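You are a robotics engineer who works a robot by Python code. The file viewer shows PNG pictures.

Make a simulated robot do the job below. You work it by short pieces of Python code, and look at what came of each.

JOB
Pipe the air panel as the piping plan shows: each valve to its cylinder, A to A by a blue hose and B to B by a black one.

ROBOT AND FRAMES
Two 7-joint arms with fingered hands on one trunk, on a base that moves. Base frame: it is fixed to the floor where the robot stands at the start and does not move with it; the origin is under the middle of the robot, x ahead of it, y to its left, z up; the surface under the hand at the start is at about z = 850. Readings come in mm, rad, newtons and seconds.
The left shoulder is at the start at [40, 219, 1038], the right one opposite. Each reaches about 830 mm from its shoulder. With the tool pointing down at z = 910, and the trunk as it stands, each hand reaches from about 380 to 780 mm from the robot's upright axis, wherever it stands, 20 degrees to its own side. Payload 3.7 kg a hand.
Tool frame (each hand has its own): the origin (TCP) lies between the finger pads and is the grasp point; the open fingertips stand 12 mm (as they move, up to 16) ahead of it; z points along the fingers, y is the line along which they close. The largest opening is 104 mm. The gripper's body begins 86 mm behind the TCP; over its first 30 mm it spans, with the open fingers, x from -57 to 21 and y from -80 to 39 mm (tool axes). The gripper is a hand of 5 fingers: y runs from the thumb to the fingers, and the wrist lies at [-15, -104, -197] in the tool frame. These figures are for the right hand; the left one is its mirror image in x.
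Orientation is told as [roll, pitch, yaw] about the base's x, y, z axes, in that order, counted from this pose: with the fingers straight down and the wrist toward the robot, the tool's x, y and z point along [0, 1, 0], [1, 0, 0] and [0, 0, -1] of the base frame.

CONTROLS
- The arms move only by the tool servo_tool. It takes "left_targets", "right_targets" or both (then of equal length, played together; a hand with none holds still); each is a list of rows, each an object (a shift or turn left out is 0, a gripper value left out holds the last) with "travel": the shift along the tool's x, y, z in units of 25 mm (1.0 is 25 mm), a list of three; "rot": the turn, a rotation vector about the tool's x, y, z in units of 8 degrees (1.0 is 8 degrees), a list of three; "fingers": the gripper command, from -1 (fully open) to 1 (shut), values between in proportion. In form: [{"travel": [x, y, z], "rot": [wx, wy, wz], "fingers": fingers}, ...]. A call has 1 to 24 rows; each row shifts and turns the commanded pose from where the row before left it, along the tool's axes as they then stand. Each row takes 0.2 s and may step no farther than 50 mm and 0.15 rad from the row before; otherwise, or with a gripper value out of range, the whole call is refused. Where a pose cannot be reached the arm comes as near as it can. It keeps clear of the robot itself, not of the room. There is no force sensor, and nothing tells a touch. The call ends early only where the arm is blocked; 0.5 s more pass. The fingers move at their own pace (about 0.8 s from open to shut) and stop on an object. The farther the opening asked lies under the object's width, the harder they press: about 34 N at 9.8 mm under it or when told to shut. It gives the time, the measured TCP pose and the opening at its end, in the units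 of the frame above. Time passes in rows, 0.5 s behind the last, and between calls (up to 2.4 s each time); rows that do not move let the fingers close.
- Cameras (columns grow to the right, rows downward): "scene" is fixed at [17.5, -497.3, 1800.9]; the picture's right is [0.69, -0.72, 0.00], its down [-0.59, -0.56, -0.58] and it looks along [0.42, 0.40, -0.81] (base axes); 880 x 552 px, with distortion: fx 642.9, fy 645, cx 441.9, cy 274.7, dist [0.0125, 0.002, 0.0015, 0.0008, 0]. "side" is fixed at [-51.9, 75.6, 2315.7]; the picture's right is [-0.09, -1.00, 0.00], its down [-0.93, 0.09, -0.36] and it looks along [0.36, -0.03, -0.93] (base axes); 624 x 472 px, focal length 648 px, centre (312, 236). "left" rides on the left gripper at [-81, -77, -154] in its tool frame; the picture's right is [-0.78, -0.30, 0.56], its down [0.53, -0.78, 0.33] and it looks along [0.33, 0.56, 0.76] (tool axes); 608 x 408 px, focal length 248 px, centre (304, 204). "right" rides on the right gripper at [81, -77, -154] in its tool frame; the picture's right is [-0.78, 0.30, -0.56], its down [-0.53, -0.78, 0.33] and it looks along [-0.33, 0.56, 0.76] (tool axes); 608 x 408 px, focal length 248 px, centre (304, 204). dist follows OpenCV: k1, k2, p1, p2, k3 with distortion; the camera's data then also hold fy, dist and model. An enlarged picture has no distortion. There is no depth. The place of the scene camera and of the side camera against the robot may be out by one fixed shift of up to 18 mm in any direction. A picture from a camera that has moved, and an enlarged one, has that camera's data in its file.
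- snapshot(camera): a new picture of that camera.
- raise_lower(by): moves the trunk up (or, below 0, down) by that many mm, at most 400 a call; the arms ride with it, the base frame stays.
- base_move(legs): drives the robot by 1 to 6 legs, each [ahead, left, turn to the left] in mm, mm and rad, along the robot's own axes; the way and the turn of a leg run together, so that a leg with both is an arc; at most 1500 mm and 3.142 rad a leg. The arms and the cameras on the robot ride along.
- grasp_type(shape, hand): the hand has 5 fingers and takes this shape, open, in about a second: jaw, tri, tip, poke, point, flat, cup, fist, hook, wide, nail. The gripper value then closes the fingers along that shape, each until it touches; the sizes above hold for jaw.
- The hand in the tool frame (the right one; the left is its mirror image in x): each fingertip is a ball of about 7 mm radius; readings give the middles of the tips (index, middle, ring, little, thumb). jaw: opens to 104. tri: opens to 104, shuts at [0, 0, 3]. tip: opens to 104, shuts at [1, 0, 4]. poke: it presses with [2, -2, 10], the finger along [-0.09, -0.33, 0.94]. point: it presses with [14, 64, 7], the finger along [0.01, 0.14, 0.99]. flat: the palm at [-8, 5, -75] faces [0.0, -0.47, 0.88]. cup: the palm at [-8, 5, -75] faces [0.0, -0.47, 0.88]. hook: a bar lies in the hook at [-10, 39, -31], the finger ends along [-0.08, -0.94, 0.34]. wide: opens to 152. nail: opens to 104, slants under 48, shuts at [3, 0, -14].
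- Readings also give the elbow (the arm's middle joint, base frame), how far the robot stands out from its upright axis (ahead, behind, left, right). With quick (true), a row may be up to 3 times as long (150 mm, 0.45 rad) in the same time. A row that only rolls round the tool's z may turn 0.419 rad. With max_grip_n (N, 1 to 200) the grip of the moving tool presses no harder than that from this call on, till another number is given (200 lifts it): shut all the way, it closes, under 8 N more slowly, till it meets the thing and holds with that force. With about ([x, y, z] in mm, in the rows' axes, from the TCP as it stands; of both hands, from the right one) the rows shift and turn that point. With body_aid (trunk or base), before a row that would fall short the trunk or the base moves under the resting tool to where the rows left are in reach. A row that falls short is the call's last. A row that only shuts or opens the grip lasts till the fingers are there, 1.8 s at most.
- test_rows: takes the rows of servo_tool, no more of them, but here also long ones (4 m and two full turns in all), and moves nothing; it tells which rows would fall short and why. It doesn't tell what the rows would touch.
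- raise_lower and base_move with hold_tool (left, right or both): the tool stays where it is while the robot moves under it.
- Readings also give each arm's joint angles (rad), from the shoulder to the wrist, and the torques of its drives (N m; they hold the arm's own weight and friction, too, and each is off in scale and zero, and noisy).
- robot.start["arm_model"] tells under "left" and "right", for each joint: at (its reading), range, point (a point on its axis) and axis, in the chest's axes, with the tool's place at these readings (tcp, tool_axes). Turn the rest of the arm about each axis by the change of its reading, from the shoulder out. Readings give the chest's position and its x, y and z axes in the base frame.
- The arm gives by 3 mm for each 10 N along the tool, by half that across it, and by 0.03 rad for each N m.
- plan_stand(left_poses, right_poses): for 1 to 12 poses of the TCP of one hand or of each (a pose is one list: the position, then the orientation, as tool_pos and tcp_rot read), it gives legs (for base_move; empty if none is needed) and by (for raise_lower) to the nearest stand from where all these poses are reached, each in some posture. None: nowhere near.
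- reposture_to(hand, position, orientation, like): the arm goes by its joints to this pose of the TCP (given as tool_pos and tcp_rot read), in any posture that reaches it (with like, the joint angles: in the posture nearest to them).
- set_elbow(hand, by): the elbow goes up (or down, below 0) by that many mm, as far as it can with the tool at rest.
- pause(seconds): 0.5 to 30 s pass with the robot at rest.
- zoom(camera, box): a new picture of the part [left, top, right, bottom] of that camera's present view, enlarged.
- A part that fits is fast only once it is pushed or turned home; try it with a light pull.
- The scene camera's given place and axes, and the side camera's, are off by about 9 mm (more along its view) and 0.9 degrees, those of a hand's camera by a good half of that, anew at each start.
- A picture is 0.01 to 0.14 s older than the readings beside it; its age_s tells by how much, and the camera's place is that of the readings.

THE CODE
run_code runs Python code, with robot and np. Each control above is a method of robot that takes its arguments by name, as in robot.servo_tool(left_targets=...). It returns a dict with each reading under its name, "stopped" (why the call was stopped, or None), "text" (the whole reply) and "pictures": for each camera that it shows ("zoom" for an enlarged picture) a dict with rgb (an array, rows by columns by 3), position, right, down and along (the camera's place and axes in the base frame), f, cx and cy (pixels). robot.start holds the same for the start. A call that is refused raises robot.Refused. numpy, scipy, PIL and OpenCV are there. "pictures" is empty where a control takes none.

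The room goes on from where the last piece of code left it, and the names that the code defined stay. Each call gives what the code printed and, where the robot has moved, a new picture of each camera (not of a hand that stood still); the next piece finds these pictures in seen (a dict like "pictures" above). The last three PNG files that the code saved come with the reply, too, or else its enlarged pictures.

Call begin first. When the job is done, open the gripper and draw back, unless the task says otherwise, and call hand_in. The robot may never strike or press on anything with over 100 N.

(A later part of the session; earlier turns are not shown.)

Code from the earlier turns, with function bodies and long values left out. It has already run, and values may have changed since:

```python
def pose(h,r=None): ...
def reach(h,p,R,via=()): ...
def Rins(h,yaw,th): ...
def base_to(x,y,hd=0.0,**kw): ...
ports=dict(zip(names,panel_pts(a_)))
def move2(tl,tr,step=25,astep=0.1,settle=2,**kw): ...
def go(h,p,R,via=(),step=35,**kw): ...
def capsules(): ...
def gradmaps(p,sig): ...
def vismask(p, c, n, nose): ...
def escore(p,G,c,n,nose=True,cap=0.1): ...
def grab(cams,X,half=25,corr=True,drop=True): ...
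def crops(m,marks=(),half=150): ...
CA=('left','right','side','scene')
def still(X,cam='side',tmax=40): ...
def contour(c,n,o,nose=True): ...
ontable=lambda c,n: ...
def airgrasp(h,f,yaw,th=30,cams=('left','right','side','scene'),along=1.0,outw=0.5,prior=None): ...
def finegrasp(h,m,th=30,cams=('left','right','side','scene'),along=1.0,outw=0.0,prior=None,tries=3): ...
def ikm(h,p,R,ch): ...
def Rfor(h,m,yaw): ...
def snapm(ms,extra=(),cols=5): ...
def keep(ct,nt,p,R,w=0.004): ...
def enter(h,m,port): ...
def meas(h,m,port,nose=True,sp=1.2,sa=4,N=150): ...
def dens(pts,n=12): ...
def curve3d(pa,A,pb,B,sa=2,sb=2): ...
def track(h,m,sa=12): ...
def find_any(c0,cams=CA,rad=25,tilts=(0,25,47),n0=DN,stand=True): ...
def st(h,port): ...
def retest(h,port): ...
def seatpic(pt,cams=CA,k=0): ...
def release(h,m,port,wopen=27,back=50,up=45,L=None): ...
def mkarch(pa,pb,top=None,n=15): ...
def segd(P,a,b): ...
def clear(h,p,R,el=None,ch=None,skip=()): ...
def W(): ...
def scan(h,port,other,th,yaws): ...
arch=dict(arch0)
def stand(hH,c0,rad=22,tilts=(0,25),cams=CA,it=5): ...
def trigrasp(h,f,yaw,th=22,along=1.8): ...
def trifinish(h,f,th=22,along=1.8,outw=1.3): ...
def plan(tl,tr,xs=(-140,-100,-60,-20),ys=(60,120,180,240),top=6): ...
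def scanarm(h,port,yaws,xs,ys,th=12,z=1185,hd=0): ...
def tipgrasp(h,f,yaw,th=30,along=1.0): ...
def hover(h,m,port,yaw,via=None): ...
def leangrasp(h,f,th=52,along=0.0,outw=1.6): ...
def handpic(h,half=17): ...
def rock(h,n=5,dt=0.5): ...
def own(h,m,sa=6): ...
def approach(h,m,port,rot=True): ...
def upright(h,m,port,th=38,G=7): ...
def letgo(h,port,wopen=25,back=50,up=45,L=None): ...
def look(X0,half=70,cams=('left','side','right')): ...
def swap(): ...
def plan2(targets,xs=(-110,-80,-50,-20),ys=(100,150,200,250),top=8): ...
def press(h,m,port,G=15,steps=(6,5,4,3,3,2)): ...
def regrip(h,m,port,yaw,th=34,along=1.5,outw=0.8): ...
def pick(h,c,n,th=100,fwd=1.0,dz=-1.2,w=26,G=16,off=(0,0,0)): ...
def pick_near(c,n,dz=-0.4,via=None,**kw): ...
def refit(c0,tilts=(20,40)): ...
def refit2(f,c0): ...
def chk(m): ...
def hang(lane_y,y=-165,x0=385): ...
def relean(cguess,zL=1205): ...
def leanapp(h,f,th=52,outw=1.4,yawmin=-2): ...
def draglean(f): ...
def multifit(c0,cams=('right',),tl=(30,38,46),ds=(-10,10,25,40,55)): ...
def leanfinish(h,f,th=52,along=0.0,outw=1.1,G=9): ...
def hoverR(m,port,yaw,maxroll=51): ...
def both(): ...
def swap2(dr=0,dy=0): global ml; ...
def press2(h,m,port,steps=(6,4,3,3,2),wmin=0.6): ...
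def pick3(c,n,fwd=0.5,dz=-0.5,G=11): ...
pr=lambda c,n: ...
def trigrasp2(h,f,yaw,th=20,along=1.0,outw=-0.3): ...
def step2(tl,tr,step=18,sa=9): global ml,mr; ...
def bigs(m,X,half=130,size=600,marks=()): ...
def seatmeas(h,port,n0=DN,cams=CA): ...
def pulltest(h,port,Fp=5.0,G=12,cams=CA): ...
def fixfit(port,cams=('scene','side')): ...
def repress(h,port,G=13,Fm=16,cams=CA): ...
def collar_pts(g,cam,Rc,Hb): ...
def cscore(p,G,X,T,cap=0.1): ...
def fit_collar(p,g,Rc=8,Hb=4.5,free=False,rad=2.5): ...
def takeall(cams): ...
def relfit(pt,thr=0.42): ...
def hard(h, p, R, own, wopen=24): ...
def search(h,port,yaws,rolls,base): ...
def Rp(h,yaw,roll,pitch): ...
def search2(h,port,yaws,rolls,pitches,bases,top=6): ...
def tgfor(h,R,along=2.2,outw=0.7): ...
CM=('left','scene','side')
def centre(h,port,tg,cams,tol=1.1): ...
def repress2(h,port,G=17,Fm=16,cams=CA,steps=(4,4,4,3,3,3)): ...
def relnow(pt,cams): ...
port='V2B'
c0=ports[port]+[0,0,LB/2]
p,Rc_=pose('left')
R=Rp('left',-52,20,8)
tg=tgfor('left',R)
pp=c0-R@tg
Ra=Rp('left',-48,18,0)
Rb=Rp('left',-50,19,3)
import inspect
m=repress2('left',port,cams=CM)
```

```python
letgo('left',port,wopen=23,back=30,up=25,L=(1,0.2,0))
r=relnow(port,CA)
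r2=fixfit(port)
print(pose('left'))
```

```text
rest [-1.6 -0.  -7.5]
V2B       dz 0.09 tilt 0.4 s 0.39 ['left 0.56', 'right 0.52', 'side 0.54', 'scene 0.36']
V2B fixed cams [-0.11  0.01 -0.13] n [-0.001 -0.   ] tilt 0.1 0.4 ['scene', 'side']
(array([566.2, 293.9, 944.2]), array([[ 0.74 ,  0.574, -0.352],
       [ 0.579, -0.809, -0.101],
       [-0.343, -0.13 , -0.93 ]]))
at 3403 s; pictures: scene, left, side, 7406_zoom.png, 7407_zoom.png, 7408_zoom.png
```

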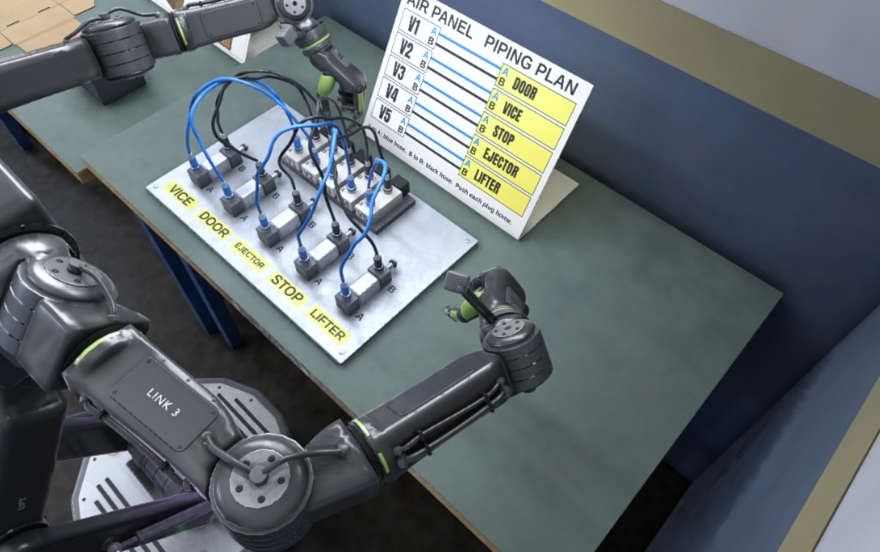

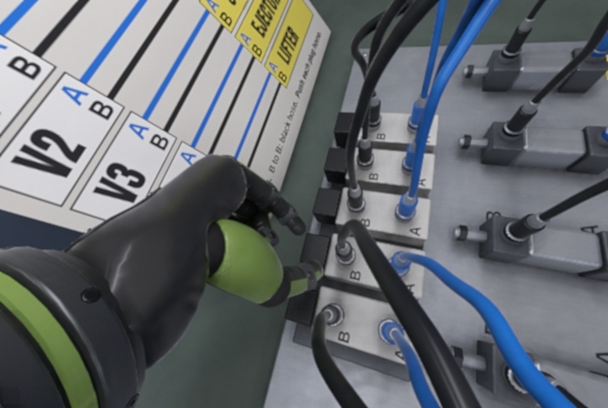

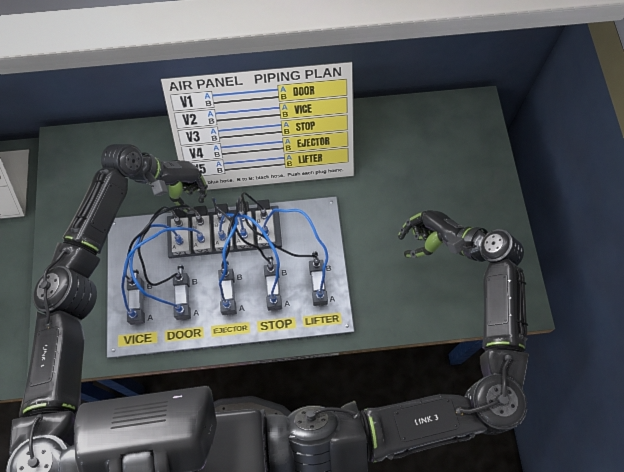

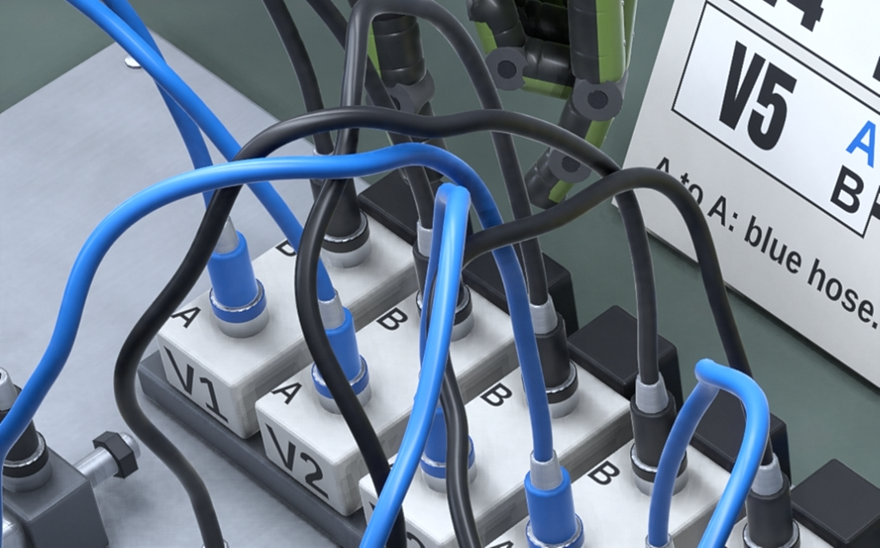

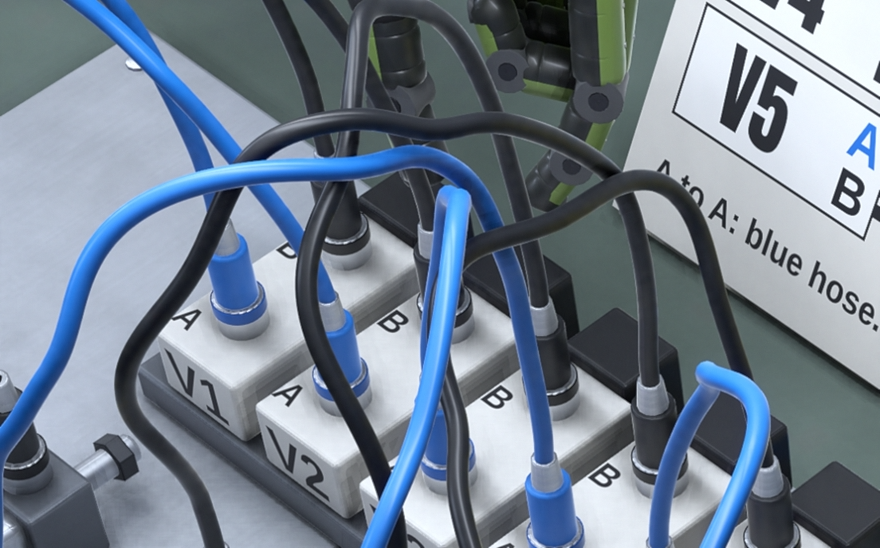

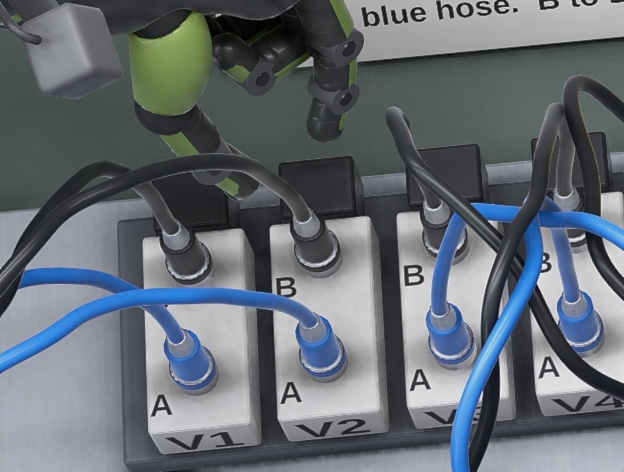

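```python
p,Rc_=pose('left')
go('left',pp+[50,40,85],Ra,via=[(pp+[42,10,55],Ra)],step=12)
for pt in ['V1A','V1B','V2A','V2B','DOORA','DOORB']:
    r2=fixfit(pt)
print(pose('left'))
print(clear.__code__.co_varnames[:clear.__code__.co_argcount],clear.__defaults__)
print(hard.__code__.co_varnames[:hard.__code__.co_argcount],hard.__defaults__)
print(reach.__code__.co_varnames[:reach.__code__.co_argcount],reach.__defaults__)
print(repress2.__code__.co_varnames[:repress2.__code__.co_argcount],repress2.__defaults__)
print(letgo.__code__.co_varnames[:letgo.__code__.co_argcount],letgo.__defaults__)
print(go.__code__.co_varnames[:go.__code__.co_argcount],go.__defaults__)
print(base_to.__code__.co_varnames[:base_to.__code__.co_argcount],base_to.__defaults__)
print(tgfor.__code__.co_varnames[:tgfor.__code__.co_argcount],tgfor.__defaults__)
print({k:np.round(v,1) for k,v in ports.items()})
print(list(arch.keys()))
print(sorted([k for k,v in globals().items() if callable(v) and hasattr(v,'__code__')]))
```

```text
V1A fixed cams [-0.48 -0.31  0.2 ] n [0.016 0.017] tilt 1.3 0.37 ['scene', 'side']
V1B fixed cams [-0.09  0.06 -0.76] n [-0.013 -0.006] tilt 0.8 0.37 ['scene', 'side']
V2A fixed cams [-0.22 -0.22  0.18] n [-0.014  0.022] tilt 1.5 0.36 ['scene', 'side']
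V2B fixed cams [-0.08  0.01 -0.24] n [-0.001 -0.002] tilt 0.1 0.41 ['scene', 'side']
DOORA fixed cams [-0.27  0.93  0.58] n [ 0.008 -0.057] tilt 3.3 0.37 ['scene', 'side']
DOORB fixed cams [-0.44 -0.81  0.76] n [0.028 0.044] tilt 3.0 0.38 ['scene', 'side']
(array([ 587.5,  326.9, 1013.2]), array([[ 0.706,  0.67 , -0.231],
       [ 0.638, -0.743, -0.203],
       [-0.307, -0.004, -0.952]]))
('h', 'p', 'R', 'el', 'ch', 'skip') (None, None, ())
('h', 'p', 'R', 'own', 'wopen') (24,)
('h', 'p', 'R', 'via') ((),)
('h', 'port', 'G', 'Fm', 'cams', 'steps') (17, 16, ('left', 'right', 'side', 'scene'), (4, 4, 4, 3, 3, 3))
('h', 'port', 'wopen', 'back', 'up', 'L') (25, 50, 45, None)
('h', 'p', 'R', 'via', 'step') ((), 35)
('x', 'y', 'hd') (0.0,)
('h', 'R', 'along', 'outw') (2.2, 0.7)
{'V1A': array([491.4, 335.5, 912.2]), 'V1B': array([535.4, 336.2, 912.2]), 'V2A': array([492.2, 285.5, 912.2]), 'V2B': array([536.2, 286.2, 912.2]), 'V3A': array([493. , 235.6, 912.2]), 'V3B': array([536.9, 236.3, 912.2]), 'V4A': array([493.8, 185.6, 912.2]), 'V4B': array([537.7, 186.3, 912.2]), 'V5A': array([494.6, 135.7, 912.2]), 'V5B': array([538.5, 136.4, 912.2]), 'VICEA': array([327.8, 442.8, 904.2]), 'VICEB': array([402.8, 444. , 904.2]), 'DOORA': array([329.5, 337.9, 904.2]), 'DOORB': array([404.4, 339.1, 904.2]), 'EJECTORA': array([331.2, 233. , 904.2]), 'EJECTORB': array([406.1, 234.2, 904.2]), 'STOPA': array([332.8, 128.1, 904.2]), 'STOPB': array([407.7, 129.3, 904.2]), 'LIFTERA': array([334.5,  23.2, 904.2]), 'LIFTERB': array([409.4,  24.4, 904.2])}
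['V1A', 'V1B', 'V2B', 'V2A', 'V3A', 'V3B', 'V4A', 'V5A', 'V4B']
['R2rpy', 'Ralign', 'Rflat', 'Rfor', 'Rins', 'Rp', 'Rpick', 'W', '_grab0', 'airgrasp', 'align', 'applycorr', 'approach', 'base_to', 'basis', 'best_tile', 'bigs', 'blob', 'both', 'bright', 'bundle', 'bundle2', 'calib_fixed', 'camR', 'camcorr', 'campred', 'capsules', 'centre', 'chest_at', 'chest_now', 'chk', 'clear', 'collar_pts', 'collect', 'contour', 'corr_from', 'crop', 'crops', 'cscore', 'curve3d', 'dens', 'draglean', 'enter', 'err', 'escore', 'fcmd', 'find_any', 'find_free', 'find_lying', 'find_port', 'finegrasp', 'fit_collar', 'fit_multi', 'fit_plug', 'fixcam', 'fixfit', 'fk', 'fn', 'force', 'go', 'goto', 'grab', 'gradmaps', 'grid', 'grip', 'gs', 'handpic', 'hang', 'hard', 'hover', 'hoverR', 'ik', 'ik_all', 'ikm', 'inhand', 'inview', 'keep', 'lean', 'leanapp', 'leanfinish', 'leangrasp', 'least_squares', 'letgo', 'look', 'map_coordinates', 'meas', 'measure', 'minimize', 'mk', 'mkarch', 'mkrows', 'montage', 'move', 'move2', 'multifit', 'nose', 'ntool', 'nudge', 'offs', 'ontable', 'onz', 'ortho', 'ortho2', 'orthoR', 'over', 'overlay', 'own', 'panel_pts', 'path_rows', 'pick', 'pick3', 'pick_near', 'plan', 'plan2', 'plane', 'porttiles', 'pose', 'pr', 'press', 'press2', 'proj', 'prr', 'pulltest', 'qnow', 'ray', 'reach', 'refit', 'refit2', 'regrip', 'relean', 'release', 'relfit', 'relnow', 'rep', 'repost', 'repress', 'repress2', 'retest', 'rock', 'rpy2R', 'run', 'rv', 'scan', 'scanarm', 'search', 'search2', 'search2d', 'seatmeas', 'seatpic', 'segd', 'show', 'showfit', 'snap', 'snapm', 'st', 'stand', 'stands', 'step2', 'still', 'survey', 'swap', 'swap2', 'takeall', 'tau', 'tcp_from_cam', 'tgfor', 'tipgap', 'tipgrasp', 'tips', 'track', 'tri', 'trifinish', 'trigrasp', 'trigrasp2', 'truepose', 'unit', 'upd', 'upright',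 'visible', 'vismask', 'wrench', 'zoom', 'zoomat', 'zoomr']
at 3405 s; pictures: scene, left, side, 7421_zoom.png, 7422_zoom.png, 7423_zoom.png
```

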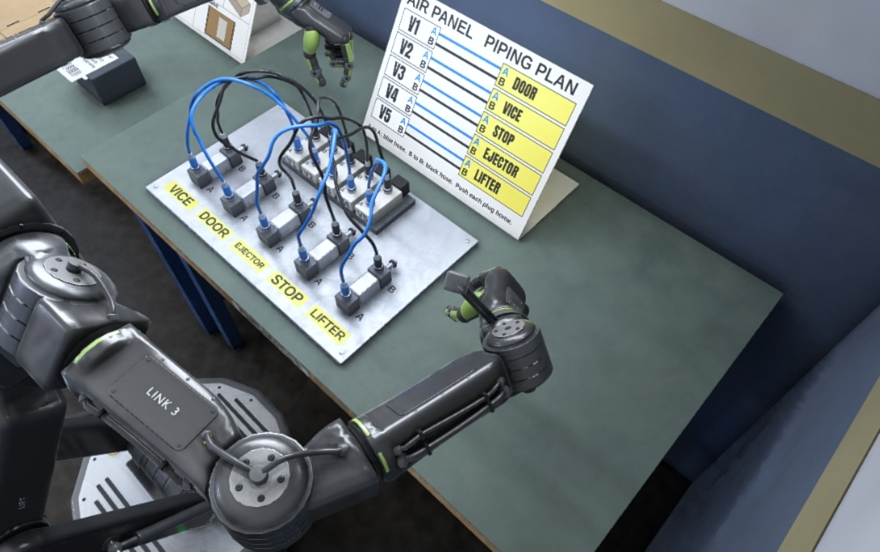

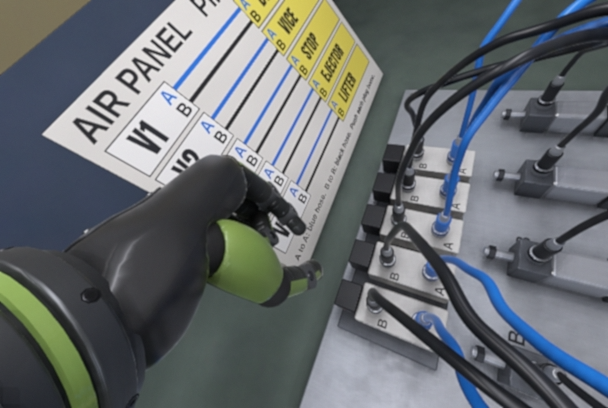

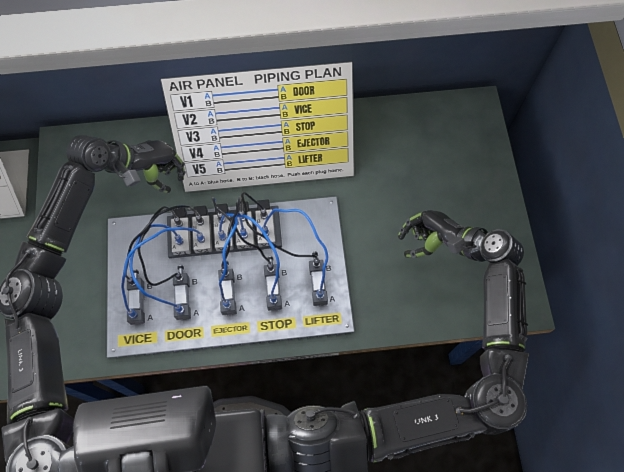

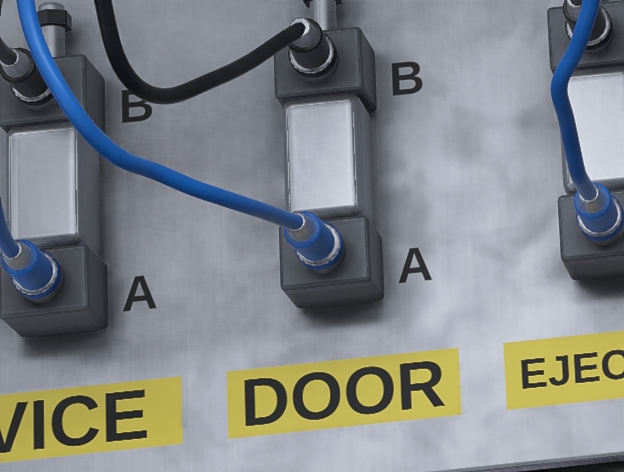

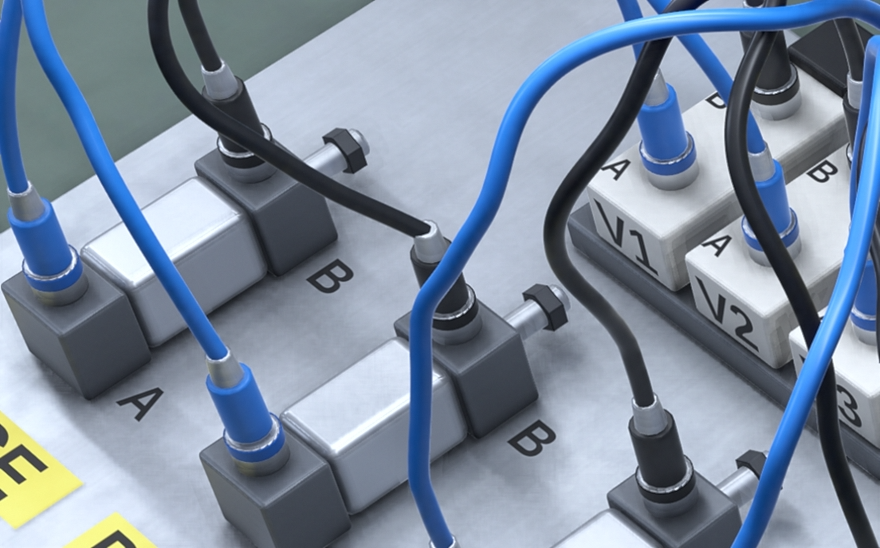

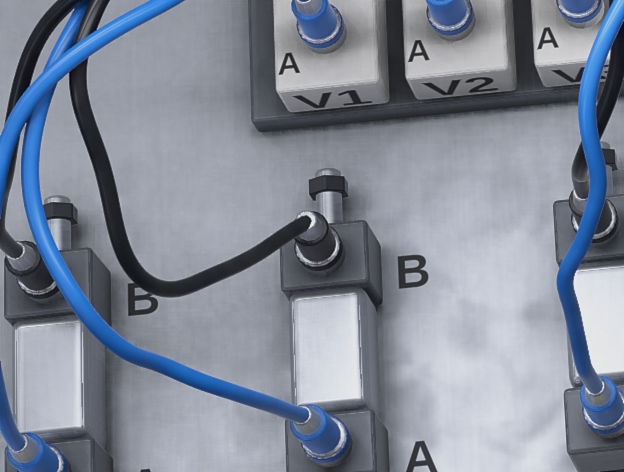

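```python
for pt in ['V1A','V2A','V1B','V3A']:
    r=relnow(pt,CM)
print(tgfor('left',Rp('left',-80,30,0)))
for nm,(yaw,roll,pitch) in dict(a=(-80,30,0),b=(-70,25,0),c=(-90,30,0),d=(-100,30,0),e=(-90,20,0),f=(-90,40,0)).items():
    R_=Rp('left',yaw,roll,pitch); tg_=tgfor('left',R_); c_=ports['V1A']+[0,0,11]; pp_=c_-R_@tg_
    print(yaw,roll,pitch,'hard',hard('left',pp_,R_,'V1A'),'clear',clear('left',pp_,R_),'reach',reach('left',pp_,R_))
```

```text
V1A       dz 0.22 tilt 2.1 s 0.28 ['left 0.24', 'scene 0.54', 'side 0.47']
V2A few views ['left 0.35', 'scene 0.40', 'side 0.46']
V1B       dz 0.30 tilt 0.7 s 0.36 ['left 0.38', 'scene 0.52', 'side 0.56']
V3A       dz -0.16 tilt 0.5 s 0.42 ['left 0.46', 'scene 0.37', 'side 0.48']
[-0.006 -0.8    5.655]
-80 30 0 hard [(7, 'curl', 'V1B'), (8, 'index', 'V2A')] clear ([(-2, 'middle', 'V2B'), (-2, 'palm', 'V1B'), (1, 'knuck', 'V2B'), (2, 'knuck', 'V1B')], array([ 304.,  535., 1104.])) reach (True, 'every row is in reach\nleft fingertips at the last pose, as now bent (base frame): [[497.0, 316.0, 925.0], [526.0, 344.0, 966.0], [543.0, 350.0, 963.0], [555.0, 353.0, 963.0], [491.0, 354.0, 926.0]]')
-70 25 0 hard [(2, 'curl', 'V1B'), (12, 'index', 'V2A')] clear ([(-6, 'palm', 'V1B'), (-5, 'knuck', 'V1B'), (4, 'middle', 'V2B'), (6, 'index', 'V2B')], array([ 285.,  593., 1081.])) reach (True, 'every row is in reach\nleft fingertips at the last pose, as now bent (base frame): [[500.0, 317.0, 925.0], [520.0, 348.0, 969.0], [536.0, 357.0, 968.0], [548.0, 363.0, 969.0], [488.0, 354.0, 926.0]]')
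-90 30 0 hard [(4, 'curl', 'V2B'), (4, 'index', 'V2A')] clear ([(-6, 'knuck', 'V2B'), (-3, 'palm', 'V1B'), (0, 'middle', 'V2B'), (7, 'ring', 'V2B')], array([ 309.,  500., 1121.])) reach (False, 'left hand would fall short: row 2 (row 2: the arm is stretched; short by 29.0 mm and 0.175 rad; no clear posture reaches the last pose from here; it does with the base 100.0 mm ahead and 0.0 to the left; it does with the tool turned by [0.0, -0.524, 0.0] rad about the base axes; with body_aid the robot looks for a place from which the rows are in reach)\nleft fingertips at the last pose, as now bent (base frame): [[494.0, 315.0, 925.0], [527.0, 338.0, 966.0], [545.0, 341.0, 963.0], [557.0, 342.0, 963.0], [494.0, 354.0, 926.0]]')
-100 30 0 hard [(-4, 'curl', 'V2B'), (2, 'index', 'V2A')] clear ([(-12, 'knuck', 'V2B'), (0, 'palm', 'V1B'), (1, 'thumbbase', 'V1B'), (2, 'ring', 'V2B')], array([ 309.,  506., 1120.])) reach (False, 'left hand would fall short: row 2 (row 2: the arm is stretched; short by 61.0 mm and 0.454 rad; no clear posture reaches the last pose from here; it does with the base 100.0 mm ahead and 0.0 to the left; it does with the tool turned by [-0.087, -0.524, 0.0] rad about the base axes; with body_aid the robot looks for a place from which the rows are in reach)\nleft fingertips at the last pose, as now bent (base frame): [[490.0, 315.0, 925.0], [527.0, 332.0, 966.0], [545.0, 332.0, 964.0], [558.0, 331.0, 963.0], [498.0, 354.0, 926.0]]')
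-90 20 0 hard [(4, 'index', 'V2A'), (8, 'curl', 'V2B')] clear ([(-14, 'palm', 'V1B'), (-6, 'knuck', 'V2B'), (5, 'ring', 'V2B'), (7, 'middle', 'V2B')], array([ 302.,  547., 1104.])) reach (True, 'every row is in reach\nleft fingertips at the last pose, as now bent (base frame): [[494.0, 315.0, 925.0], [519.0, 338.0, 971.0], [537.0, 341.0, 972.0], [550.0, 342.0, 974.0], [494.0, 354.0, 926.0]]')
-90 40 0 hard [(2, 'curl', 'V2B'), (5, 'index', 'V2A')] clear ([(-5, 'middle', 'V2B'), (-2, 'knuck', 'V2B'), (8, 'index', 'V2B'), (10, 'knuck', 'V1B')], array([ 306.,  517., 1110.])) reach (False, 'left hand would fall short: row 1, 2 (row 1: the arm is stretched; short by 4.0 mm and 0.017 rad; no clear posture reaches the last pose from here; it does with the base 100.0 mm ahead and 0.0 to the left; it does with the tool turned by [0.0, -0.524, 0.0] rad about the base axes; with body_aid the robot looks for a place from which the rows are in reach)\nleft fingertips at the last pose, as now bent (base frame): [[494.0, 315.0, 925.0], [533.0, 338.0, 959.0], [551.0, 341.0, 954.0], [563.0, 342.0, 951.0], [494.0, 354.0, 925.0]]')
at 3405 s; pictures: scene, side, 7434_zoom.png, 7435_zoom.png, 7436_zoom.png
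```

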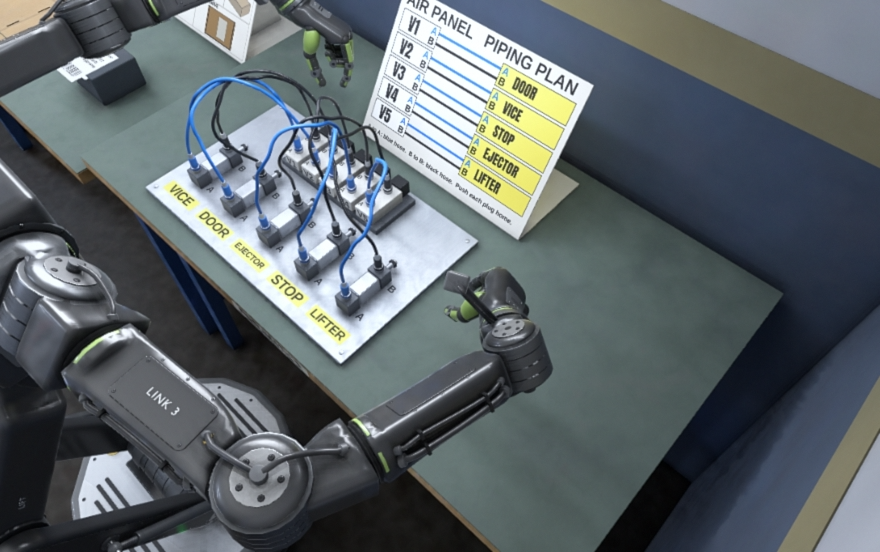

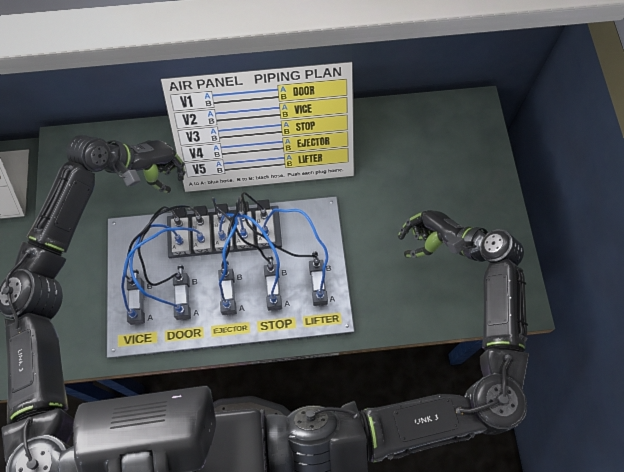

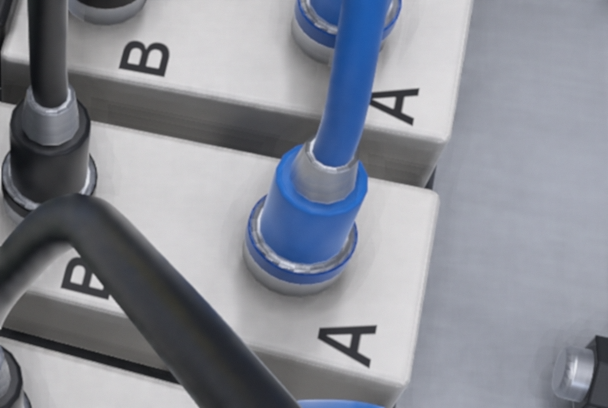

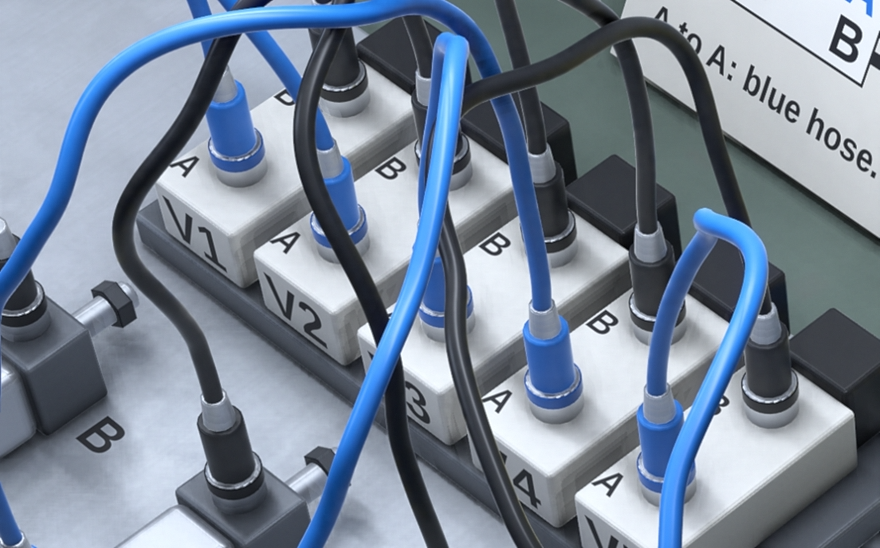

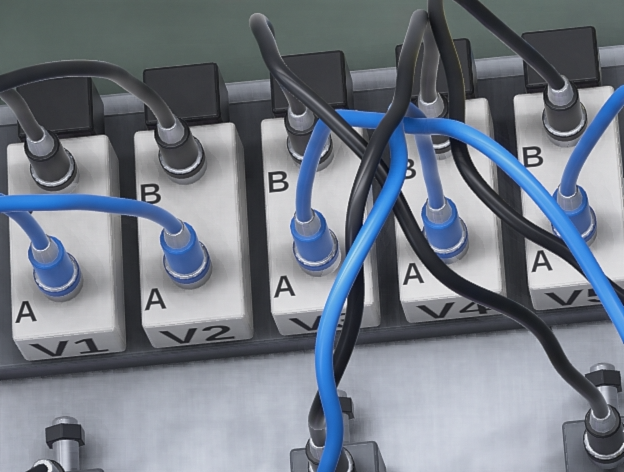

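```python
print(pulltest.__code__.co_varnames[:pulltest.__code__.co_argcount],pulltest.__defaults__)
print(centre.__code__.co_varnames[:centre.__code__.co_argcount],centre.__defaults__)
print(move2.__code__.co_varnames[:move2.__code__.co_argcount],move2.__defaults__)
p,Rc_=pose('left')
Rl=Rins('left',-30,40)
print(reach('left',np.array([520,430,1200.]),Rl,via=[(p+[0,10,70],Rc_)])[0])
print(reach('right',np.array([420,-120,1200.]),Rins('right',10,50))[0])
for k in ['V1A','V1B','V2A','V2B','V3A','V3B','V4A','V4B']:
    a=np.array(arch[k]); print(k,a.shape, np.round(a[::max(1,len(a)//10)]).astype(int).tolist())
```

```text
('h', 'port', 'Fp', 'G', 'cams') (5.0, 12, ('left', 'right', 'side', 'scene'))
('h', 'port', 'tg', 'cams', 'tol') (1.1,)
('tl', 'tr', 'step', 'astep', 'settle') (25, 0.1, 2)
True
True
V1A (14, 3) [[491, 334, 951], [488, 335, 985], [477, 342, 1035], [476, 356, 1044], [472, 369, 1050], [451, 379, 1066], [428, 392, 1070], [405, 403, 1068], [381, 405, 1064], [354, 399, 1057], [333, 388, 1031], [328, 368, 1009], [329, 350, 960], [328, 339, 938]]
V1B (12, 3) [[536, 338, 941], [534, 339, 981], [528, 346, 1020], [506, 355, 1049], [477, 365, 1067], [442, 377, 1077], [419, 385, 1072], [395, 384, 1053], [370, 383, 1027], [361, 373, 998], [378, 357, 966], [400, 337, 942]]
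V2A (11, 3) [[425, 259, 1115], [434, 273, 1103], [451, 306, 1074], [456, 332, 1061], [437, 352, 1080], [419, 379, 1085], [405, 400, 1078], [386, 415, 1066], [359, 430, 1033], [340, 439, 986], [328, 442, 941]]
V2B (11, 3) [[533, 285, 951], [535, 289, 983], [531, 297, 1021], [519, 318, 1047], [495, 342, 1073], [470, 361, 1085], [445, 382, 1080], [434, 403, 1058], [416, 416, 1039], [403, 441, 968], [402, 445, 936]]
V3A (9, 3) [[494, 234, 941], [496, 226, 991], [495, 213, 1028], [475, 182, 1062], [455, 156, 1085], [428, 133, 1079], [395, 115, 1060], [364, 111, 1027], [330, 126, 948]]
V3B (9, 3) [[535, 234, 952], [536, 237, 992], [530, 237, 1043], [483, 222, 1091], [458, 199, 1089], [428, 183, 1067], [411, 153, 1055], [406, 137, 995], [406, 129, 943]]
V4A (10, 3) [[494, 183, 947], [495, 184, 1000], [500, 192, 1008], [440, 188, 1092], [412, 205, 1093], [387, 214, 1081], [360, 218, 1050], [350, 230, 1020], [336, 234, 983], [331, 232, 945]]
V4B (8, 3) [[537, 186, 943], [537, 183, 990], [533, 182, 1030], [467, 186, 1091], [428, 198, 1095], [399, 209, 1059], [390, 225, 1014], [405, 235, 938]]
at 3405 s; pictures: scene, side
```

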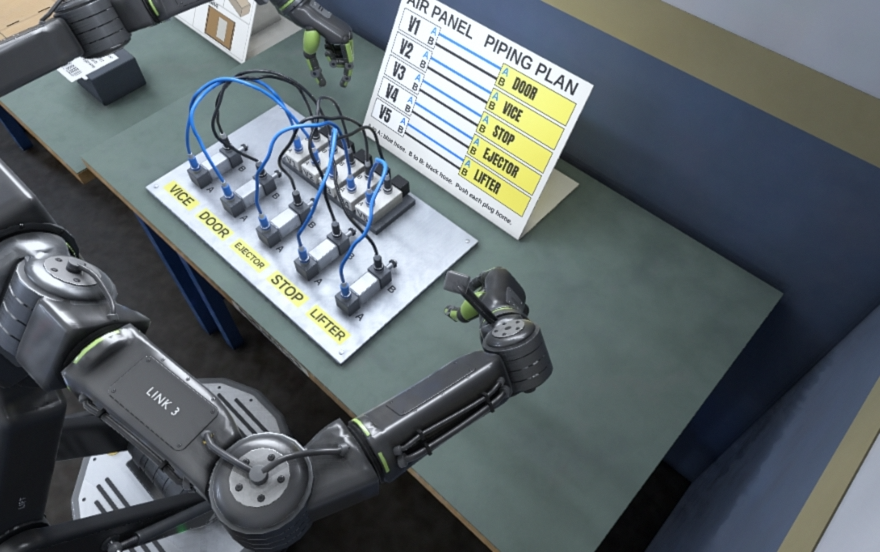

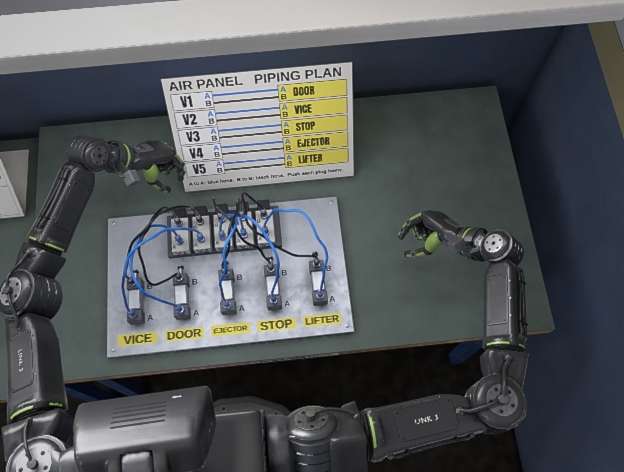

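```python
go('left',np.array([520,430,1200.]),Rl,via=[(p+[0,10,70],Rc_)],step=25)
go('right',np.array([420,-120,1200.]),Rins('right',10,50),step=30)
base_to(-110,480)
print(pose('left')[0],pose('right')[0])
for port in ['DOORA','DOORB']:
  res=[]
  for yaw in (-45,-30,-15,0,15,30):
    for roll in (10,15,20,25,30):
      for pitch in (0,):
        R_=Rp('right',yaw,roll,pitch); tg_=tgfor('right',R_); c_=ports[port]+[0,0,11]; pp_=c_-R_@tg_
        cl=clear('right',pp_,R_)[0]
        hd_=hard('right',pp_,R_,port)
        res.append((min(x[0] for x in cl),yaw,roll,pitch,cl[:3],hd_))
  res.sort(key=lambda x:-x[0])
  for r_ in res[:8]: print(port,r_)
```

```text
base [-103.8, 481.0, 0.008]
[ 453.3  623.2 1198.3] [ 353.3   72.2 1202.6]
DOORA (12, -45, 25, 0, [(12, 'thumb', 'V1A'), (17, 'index', 'V1A'), (22, 'middle', 'V1A')], [(31, 'curl', 'EJECTORA'), (40, 'knuck', 'EJECTORA')])
DOORA (12, -45, 30, 0, [(12, 'thumb', 'V1A'), (16, 'index', 'V1A'), (23, 'middle', 'V1A')], [(30, 'curl', 'EJECTORA'), (36, 'knuck', 'EJECTORA')])
DOORA (11, -45, 10, 0, [(11, 'thumb', 'V1A'), (13, 'thumbbase', 'V1A'), (18, 'index', 'V1A')], [(38, 'curl', 'EJECTORA'), (43, 'index', 'DOORB')])
DOORA (11, -45, 15, 0, [(11, 'thumb', 'V1A'), (17, 'thumbbase', 'V1A'), (18, 'index', 'V1A')], [(36, 'curl', 'EJECTORA'), (44, 'index', 'DOORB')])
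DOORA (11, -45, 20, 0, [(11, 'thumb', 'V1A'), (17, 'index', 'V1A'), (20, 'thumbbase', 'V1A')], [(33, 'curl', 'EJECTORA'), (44, 'knuck', 'EJECTORA')])
DOORA (11, -30, 10, 0, [(11, 'thumb', 'V1A'), (18, 'index', 'V1A'), (19, 'thumbbase', 'V1A')], [(33, 'curl', 'EJECTORA'), (35, 'index', 'DOORB')])
DOORA (11, -30, 15, 0, [(11, 'thumb', 'V1A'), (17, 'knuck', 'V4A'), (18, 'index', 'V1A')], [(28, 'curl', 'EJECTORA'), (36, 'index', 'DOORB')])
DOORA (11, -30, 20, 0, [(11, 'thumb', 'V1A'), (14, 'knuck', 'V4A'), (17, 'index', 'V1A')], [(24, 'curl', 'EJECTORA'), (35, 'knuck', 'EJECTORA')])
DOORB (9, -15, 25, 0, [(9, 'thumb', 'V1B'), (10, 'knuck', 'V4B'), (12, 'wrist', 'V4A')], [(23, 'curl', 'EJECTORB'), (25, 'knuck', 'EJECTORB')])
DOORB (9, 0, 15, 0, [(9, 'thumb', 'V1B'), (15, 'thumbbase', 'V1B'), (18, 'wrist', 'V4A')], [(30, 'index2', 'V1A'), (31, 'index', 'V1A')])
DOORB (9, 15, 10, 0, [(9, 'thumb', 'V1B'), (18, 'thumbbase', 'V1B'), (19, 'wrist', 'V4A')], [(32, 'curl', 'V2A'), (34, 'index2', 'V1A')])
DOORB (8, -30, 30, 0, [(8, 'knuck', 'V4B'), (8, 'thumb', 'V1B'), (9, 'palm', 'V4A')], [(19, 'curl', 'EJECTORB'), (22, 'knuck', 'EJECTORB')])
DOORB (8, -15, 20, 0, [(8, 'thumb', 'V1B'), (11, 'thumbbase', 'V1B'), (16, 'knuck', 'V4B')], [(26, 'curl', 'EJECTORB'), (30, 'thumb', 'DOORA')])
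DOORB (8, 0, 10, 0, [(8, 'thumb', 'V1B'), (11, 'thumbbase', 'V1B'), (13, 'cam', 'V1A')], [(30, 'index2', 'V1A'), (31, 'index', 'V1A')])
DOORB (6, -30, 25, 0, [(6, 'thumb', 'V1B'), (6, 'thumbbase', 'V1B'), (10, 'knuck', 'V4B')], [(21, 'curl', 'EJECTORB'), (27, 'thumbbase', 'DOORA')])
DOORB (6, -15, 15, 0, [(6, 'thumb', 'V1B'), (6, 'thumbbase', 'V1B'), (9, 'cam', 'V1A')], [(30, 'curl', 'EJECTORB'), (31, 'thumb', 'DOORA')])
at 3412 s; pictures: scene, right, left, side
```

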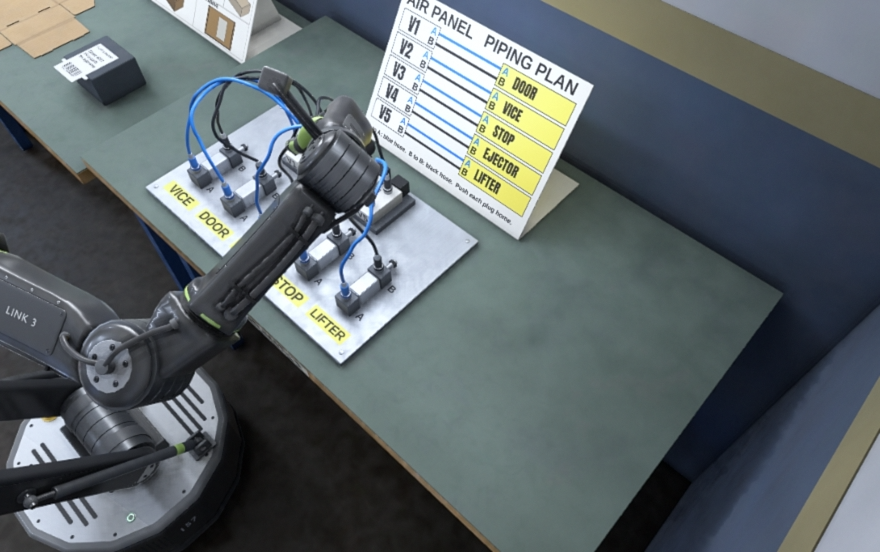

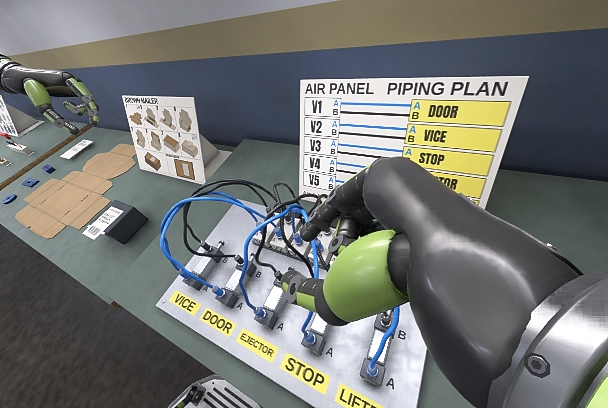

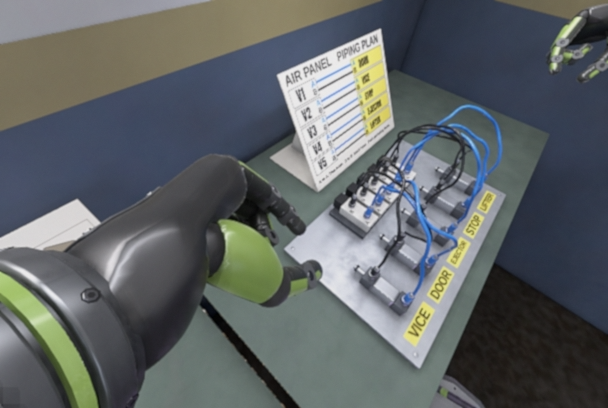

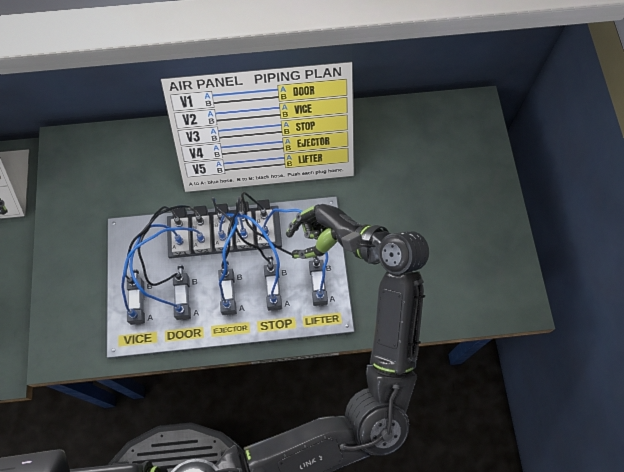

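```python
port='DOORA'; c0=ports[port]+[0,0,11]
R=Rp('right',-35,20,0); tg=tgfor('right',R); pp=c0-R@tg
out=np.array([np.sin(np.radians(-35)),-np.cos(np.radians(-35)),0])
print(R.round(2),pp,out)
way=[pp+out*25+[0,0,270],pp+out*25+[0,0,180],pp+out*25+[0,0,120],pp+out*25+[0,0,70],pp+out*22+[0,0,30],pp+out*12+[0,0,8],pp]
for w in way:
    print(w.round(),clear('right',w,R)[0][:3],hard('right',w,R,port))
print(reach('right',way[-1],R,via=[(w,R) for w in way[:-1]]))
```

```text
[[ 0.54  0.82  0.2 ]
 [ 0.77 -0.57  0.28]
 [ 0.34  0.   -0.94]] [328.813 335.539 920.435] [-0.574 -0.819  0.   ]
[ 314.  315. 1190.] [(113, 'middle', 'V2A'), (114, 'index', 'V2A'), (128, 'ring', 'V2A')] [(252, 'index', 'EJECTORA'), (254, 'index', 'DOORB')]
[ 314.  315. 1100.] [(73, 'index', 'V2A'), (77, 'middle', 'V2A'), (79, 'ring', 'V4A')] [(167, 'index', 'EJECTORA'), (170, 'index', 'DOORB')]
[ 314.  315. 1040.] [(45, 'thumb', 'V1A'), (48, 'ring', 'V4A'), (50, 'middle', 'V4A')] [(114, 'index', 'EJECTORA'), (119, 'index', 'DOORB')]
[314. 315. 990.] [(30, 'ring', 'V4A'), (30, 'thumb', 'V1A'), (31, 'middle', 'V4A')] [(74, 'curl', 'EJECTORA'), (76, 'index', 'EJECTORA')]
[316. 318. 950.] [(18, 'index', 'V1A'), (18, 'thumb', 'V1A'), (23, 'ring', 'V4A')] [(38, 'curl', 'EJECTORA'), (59, 'index', 'EJECTORA')]
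[322. 326. 928.] [(12, 'thumb', 'V1A'), (13, 'index', 'V1A'), (17, 'knuck', 'V4A')] [(25, 'curl', 'EJECTORA'), (42, 'knuck', 'EJECTORA')]
[329. 336. 920.] [(11, 'thumb', 'V1A'), (17, 'index', 'V1A'), (18, 'knuck', 'V4A')] [(26, 'curl', 'EJECTORA'), (38, 'knuck', 'EJECTORA')]
(True, 'every row is in reach\nright fingertips at the last pose, as now bent (base frame): [[346.0, 323.0, 916.0], [311.0, 316.0, 962.0], [299.0, 303.0, 963.0], [291.0, 293.0, 966.0], [312.0, 347.0, 917.0]]')
at 3412 s; pictures: scene, side
```

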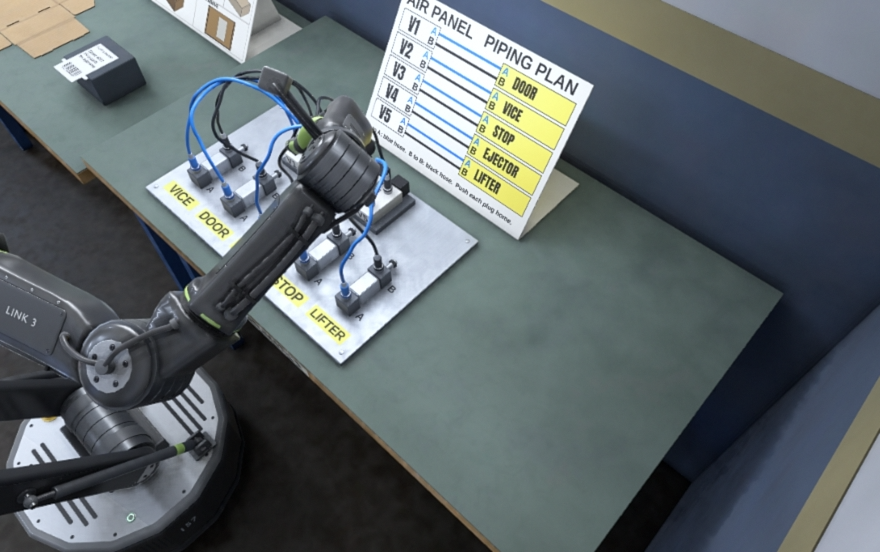

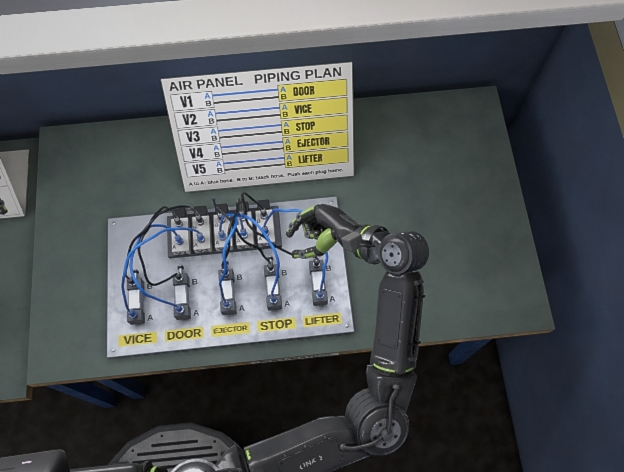

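```python
Rl2=Rins('left',-15,65)
print(reach('left',np.array([370,610,1030.]),Rl2)[0], clear('left',np.array([370,610,1030.]),Rl2))
go('left',np.array([370,610,1030.]),Rl2,step=25)
go('right',way[0],R,step=30)
go('right',way[4],R,via=[(w,R) for w in way[1:4]],step=18)
go('right',way[5],R,step=6)
print(pose('right')[0])
m=seatmeas('right',port,cams=CA); bigs(m,c0,half=140,size=400)
```

```text
True ([(158, 'index', 'V2A'), (160, 'index', 'V2B'), (161, 'middle', 'V2B'), (164, 'middle', 'V2A')], array([  65.,  958., 1050.]))
[322.7 326.8 929.5]
DOORA d [-0.7  0.  -0.1] n [-0.003 -0.035] tilt 2.0 ct [ 7.  -1.  18.9] [0.43, 0.37] hz 26.2
at 3423 s; pictures: scene, right, left, side, a.png
```

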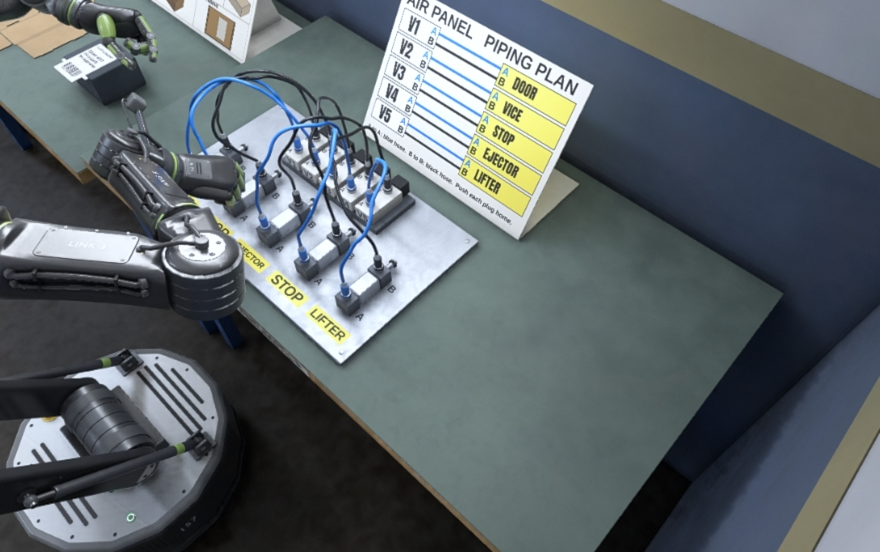

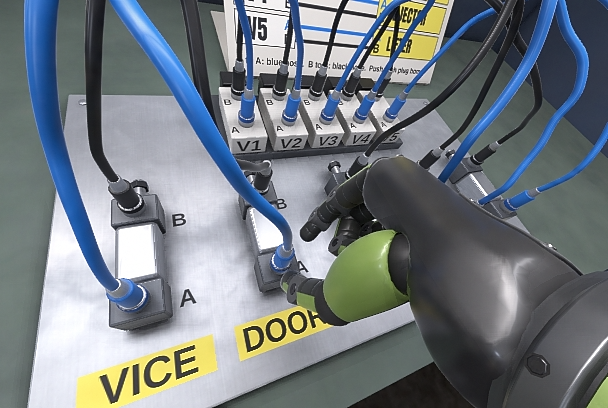

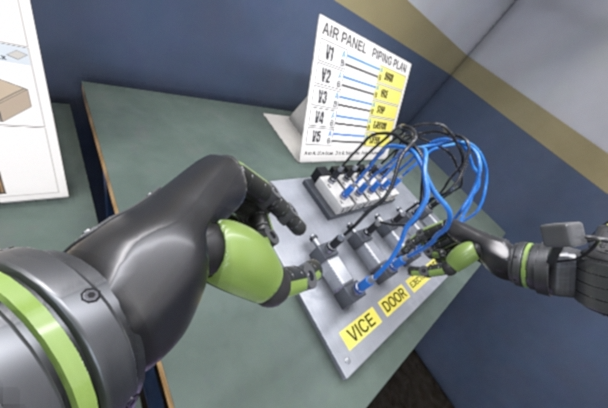

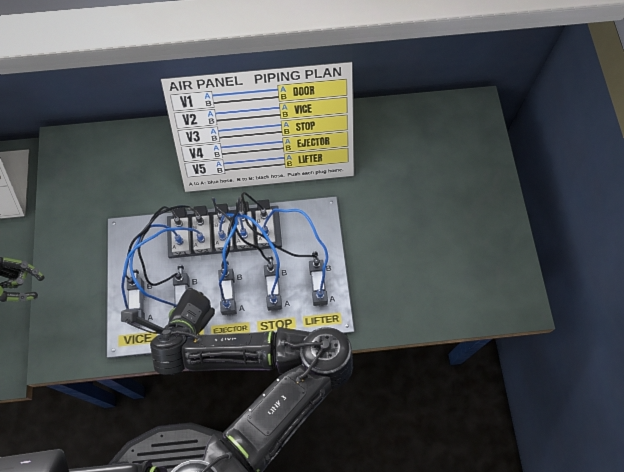

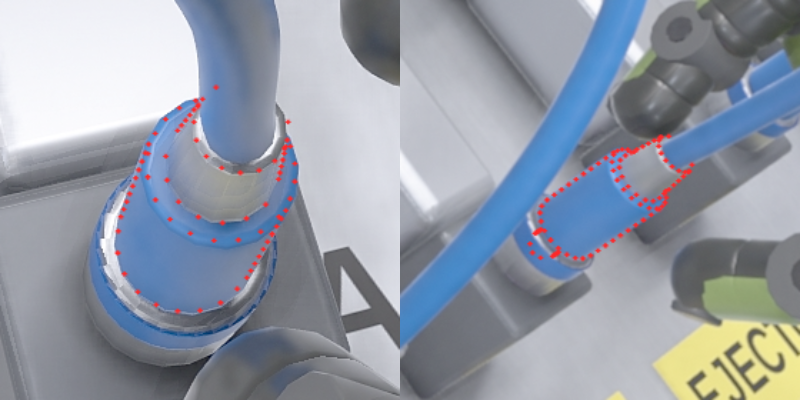

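```python
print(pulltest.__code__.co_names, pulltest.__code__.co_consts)
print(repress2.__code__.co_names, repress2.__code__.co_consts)
CH=('right','left')
r=relnow(port,CH)
m=centre('right',port,tg,CH); bigs(m,c0,half=140,size=500)
r=relnow(port,CH)
```

```text
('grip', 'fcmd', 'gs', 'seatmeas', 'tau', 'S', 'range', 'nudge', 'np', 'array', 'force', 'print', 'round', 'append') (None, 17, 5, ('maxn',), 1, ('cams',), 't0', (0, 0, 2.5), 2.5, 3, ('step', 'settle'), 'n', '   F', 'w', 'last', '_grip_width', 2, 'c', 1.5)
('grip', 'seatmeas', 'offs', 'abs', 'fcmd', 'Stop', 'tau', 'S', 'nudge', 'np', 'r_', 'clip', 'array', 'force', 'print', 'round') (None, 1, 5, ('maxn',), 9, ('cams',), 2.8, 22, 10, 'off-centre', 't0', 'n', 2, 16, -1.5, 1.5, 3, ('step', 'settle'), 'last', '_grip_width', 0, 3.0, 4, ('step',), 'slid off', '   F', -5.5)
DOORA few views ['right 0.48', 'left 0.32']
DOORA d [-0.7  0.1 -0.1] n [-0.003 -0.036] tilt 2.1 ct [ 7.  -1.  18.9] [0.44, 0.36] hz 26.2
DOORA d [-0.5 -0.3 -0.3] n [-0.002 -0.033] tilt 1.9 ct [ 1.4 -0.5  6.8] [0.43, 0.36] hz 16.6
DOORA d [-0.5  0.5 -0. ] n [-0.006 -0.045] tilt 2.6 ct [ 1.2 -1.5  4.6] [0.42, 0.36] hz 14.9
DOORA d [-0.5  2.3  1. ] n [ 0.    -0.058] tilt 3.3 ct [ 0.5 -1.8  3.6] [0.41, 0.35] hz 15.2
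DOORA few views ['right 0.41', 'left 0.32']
at 3426 s; pictures: scene, right, side, a.png
```

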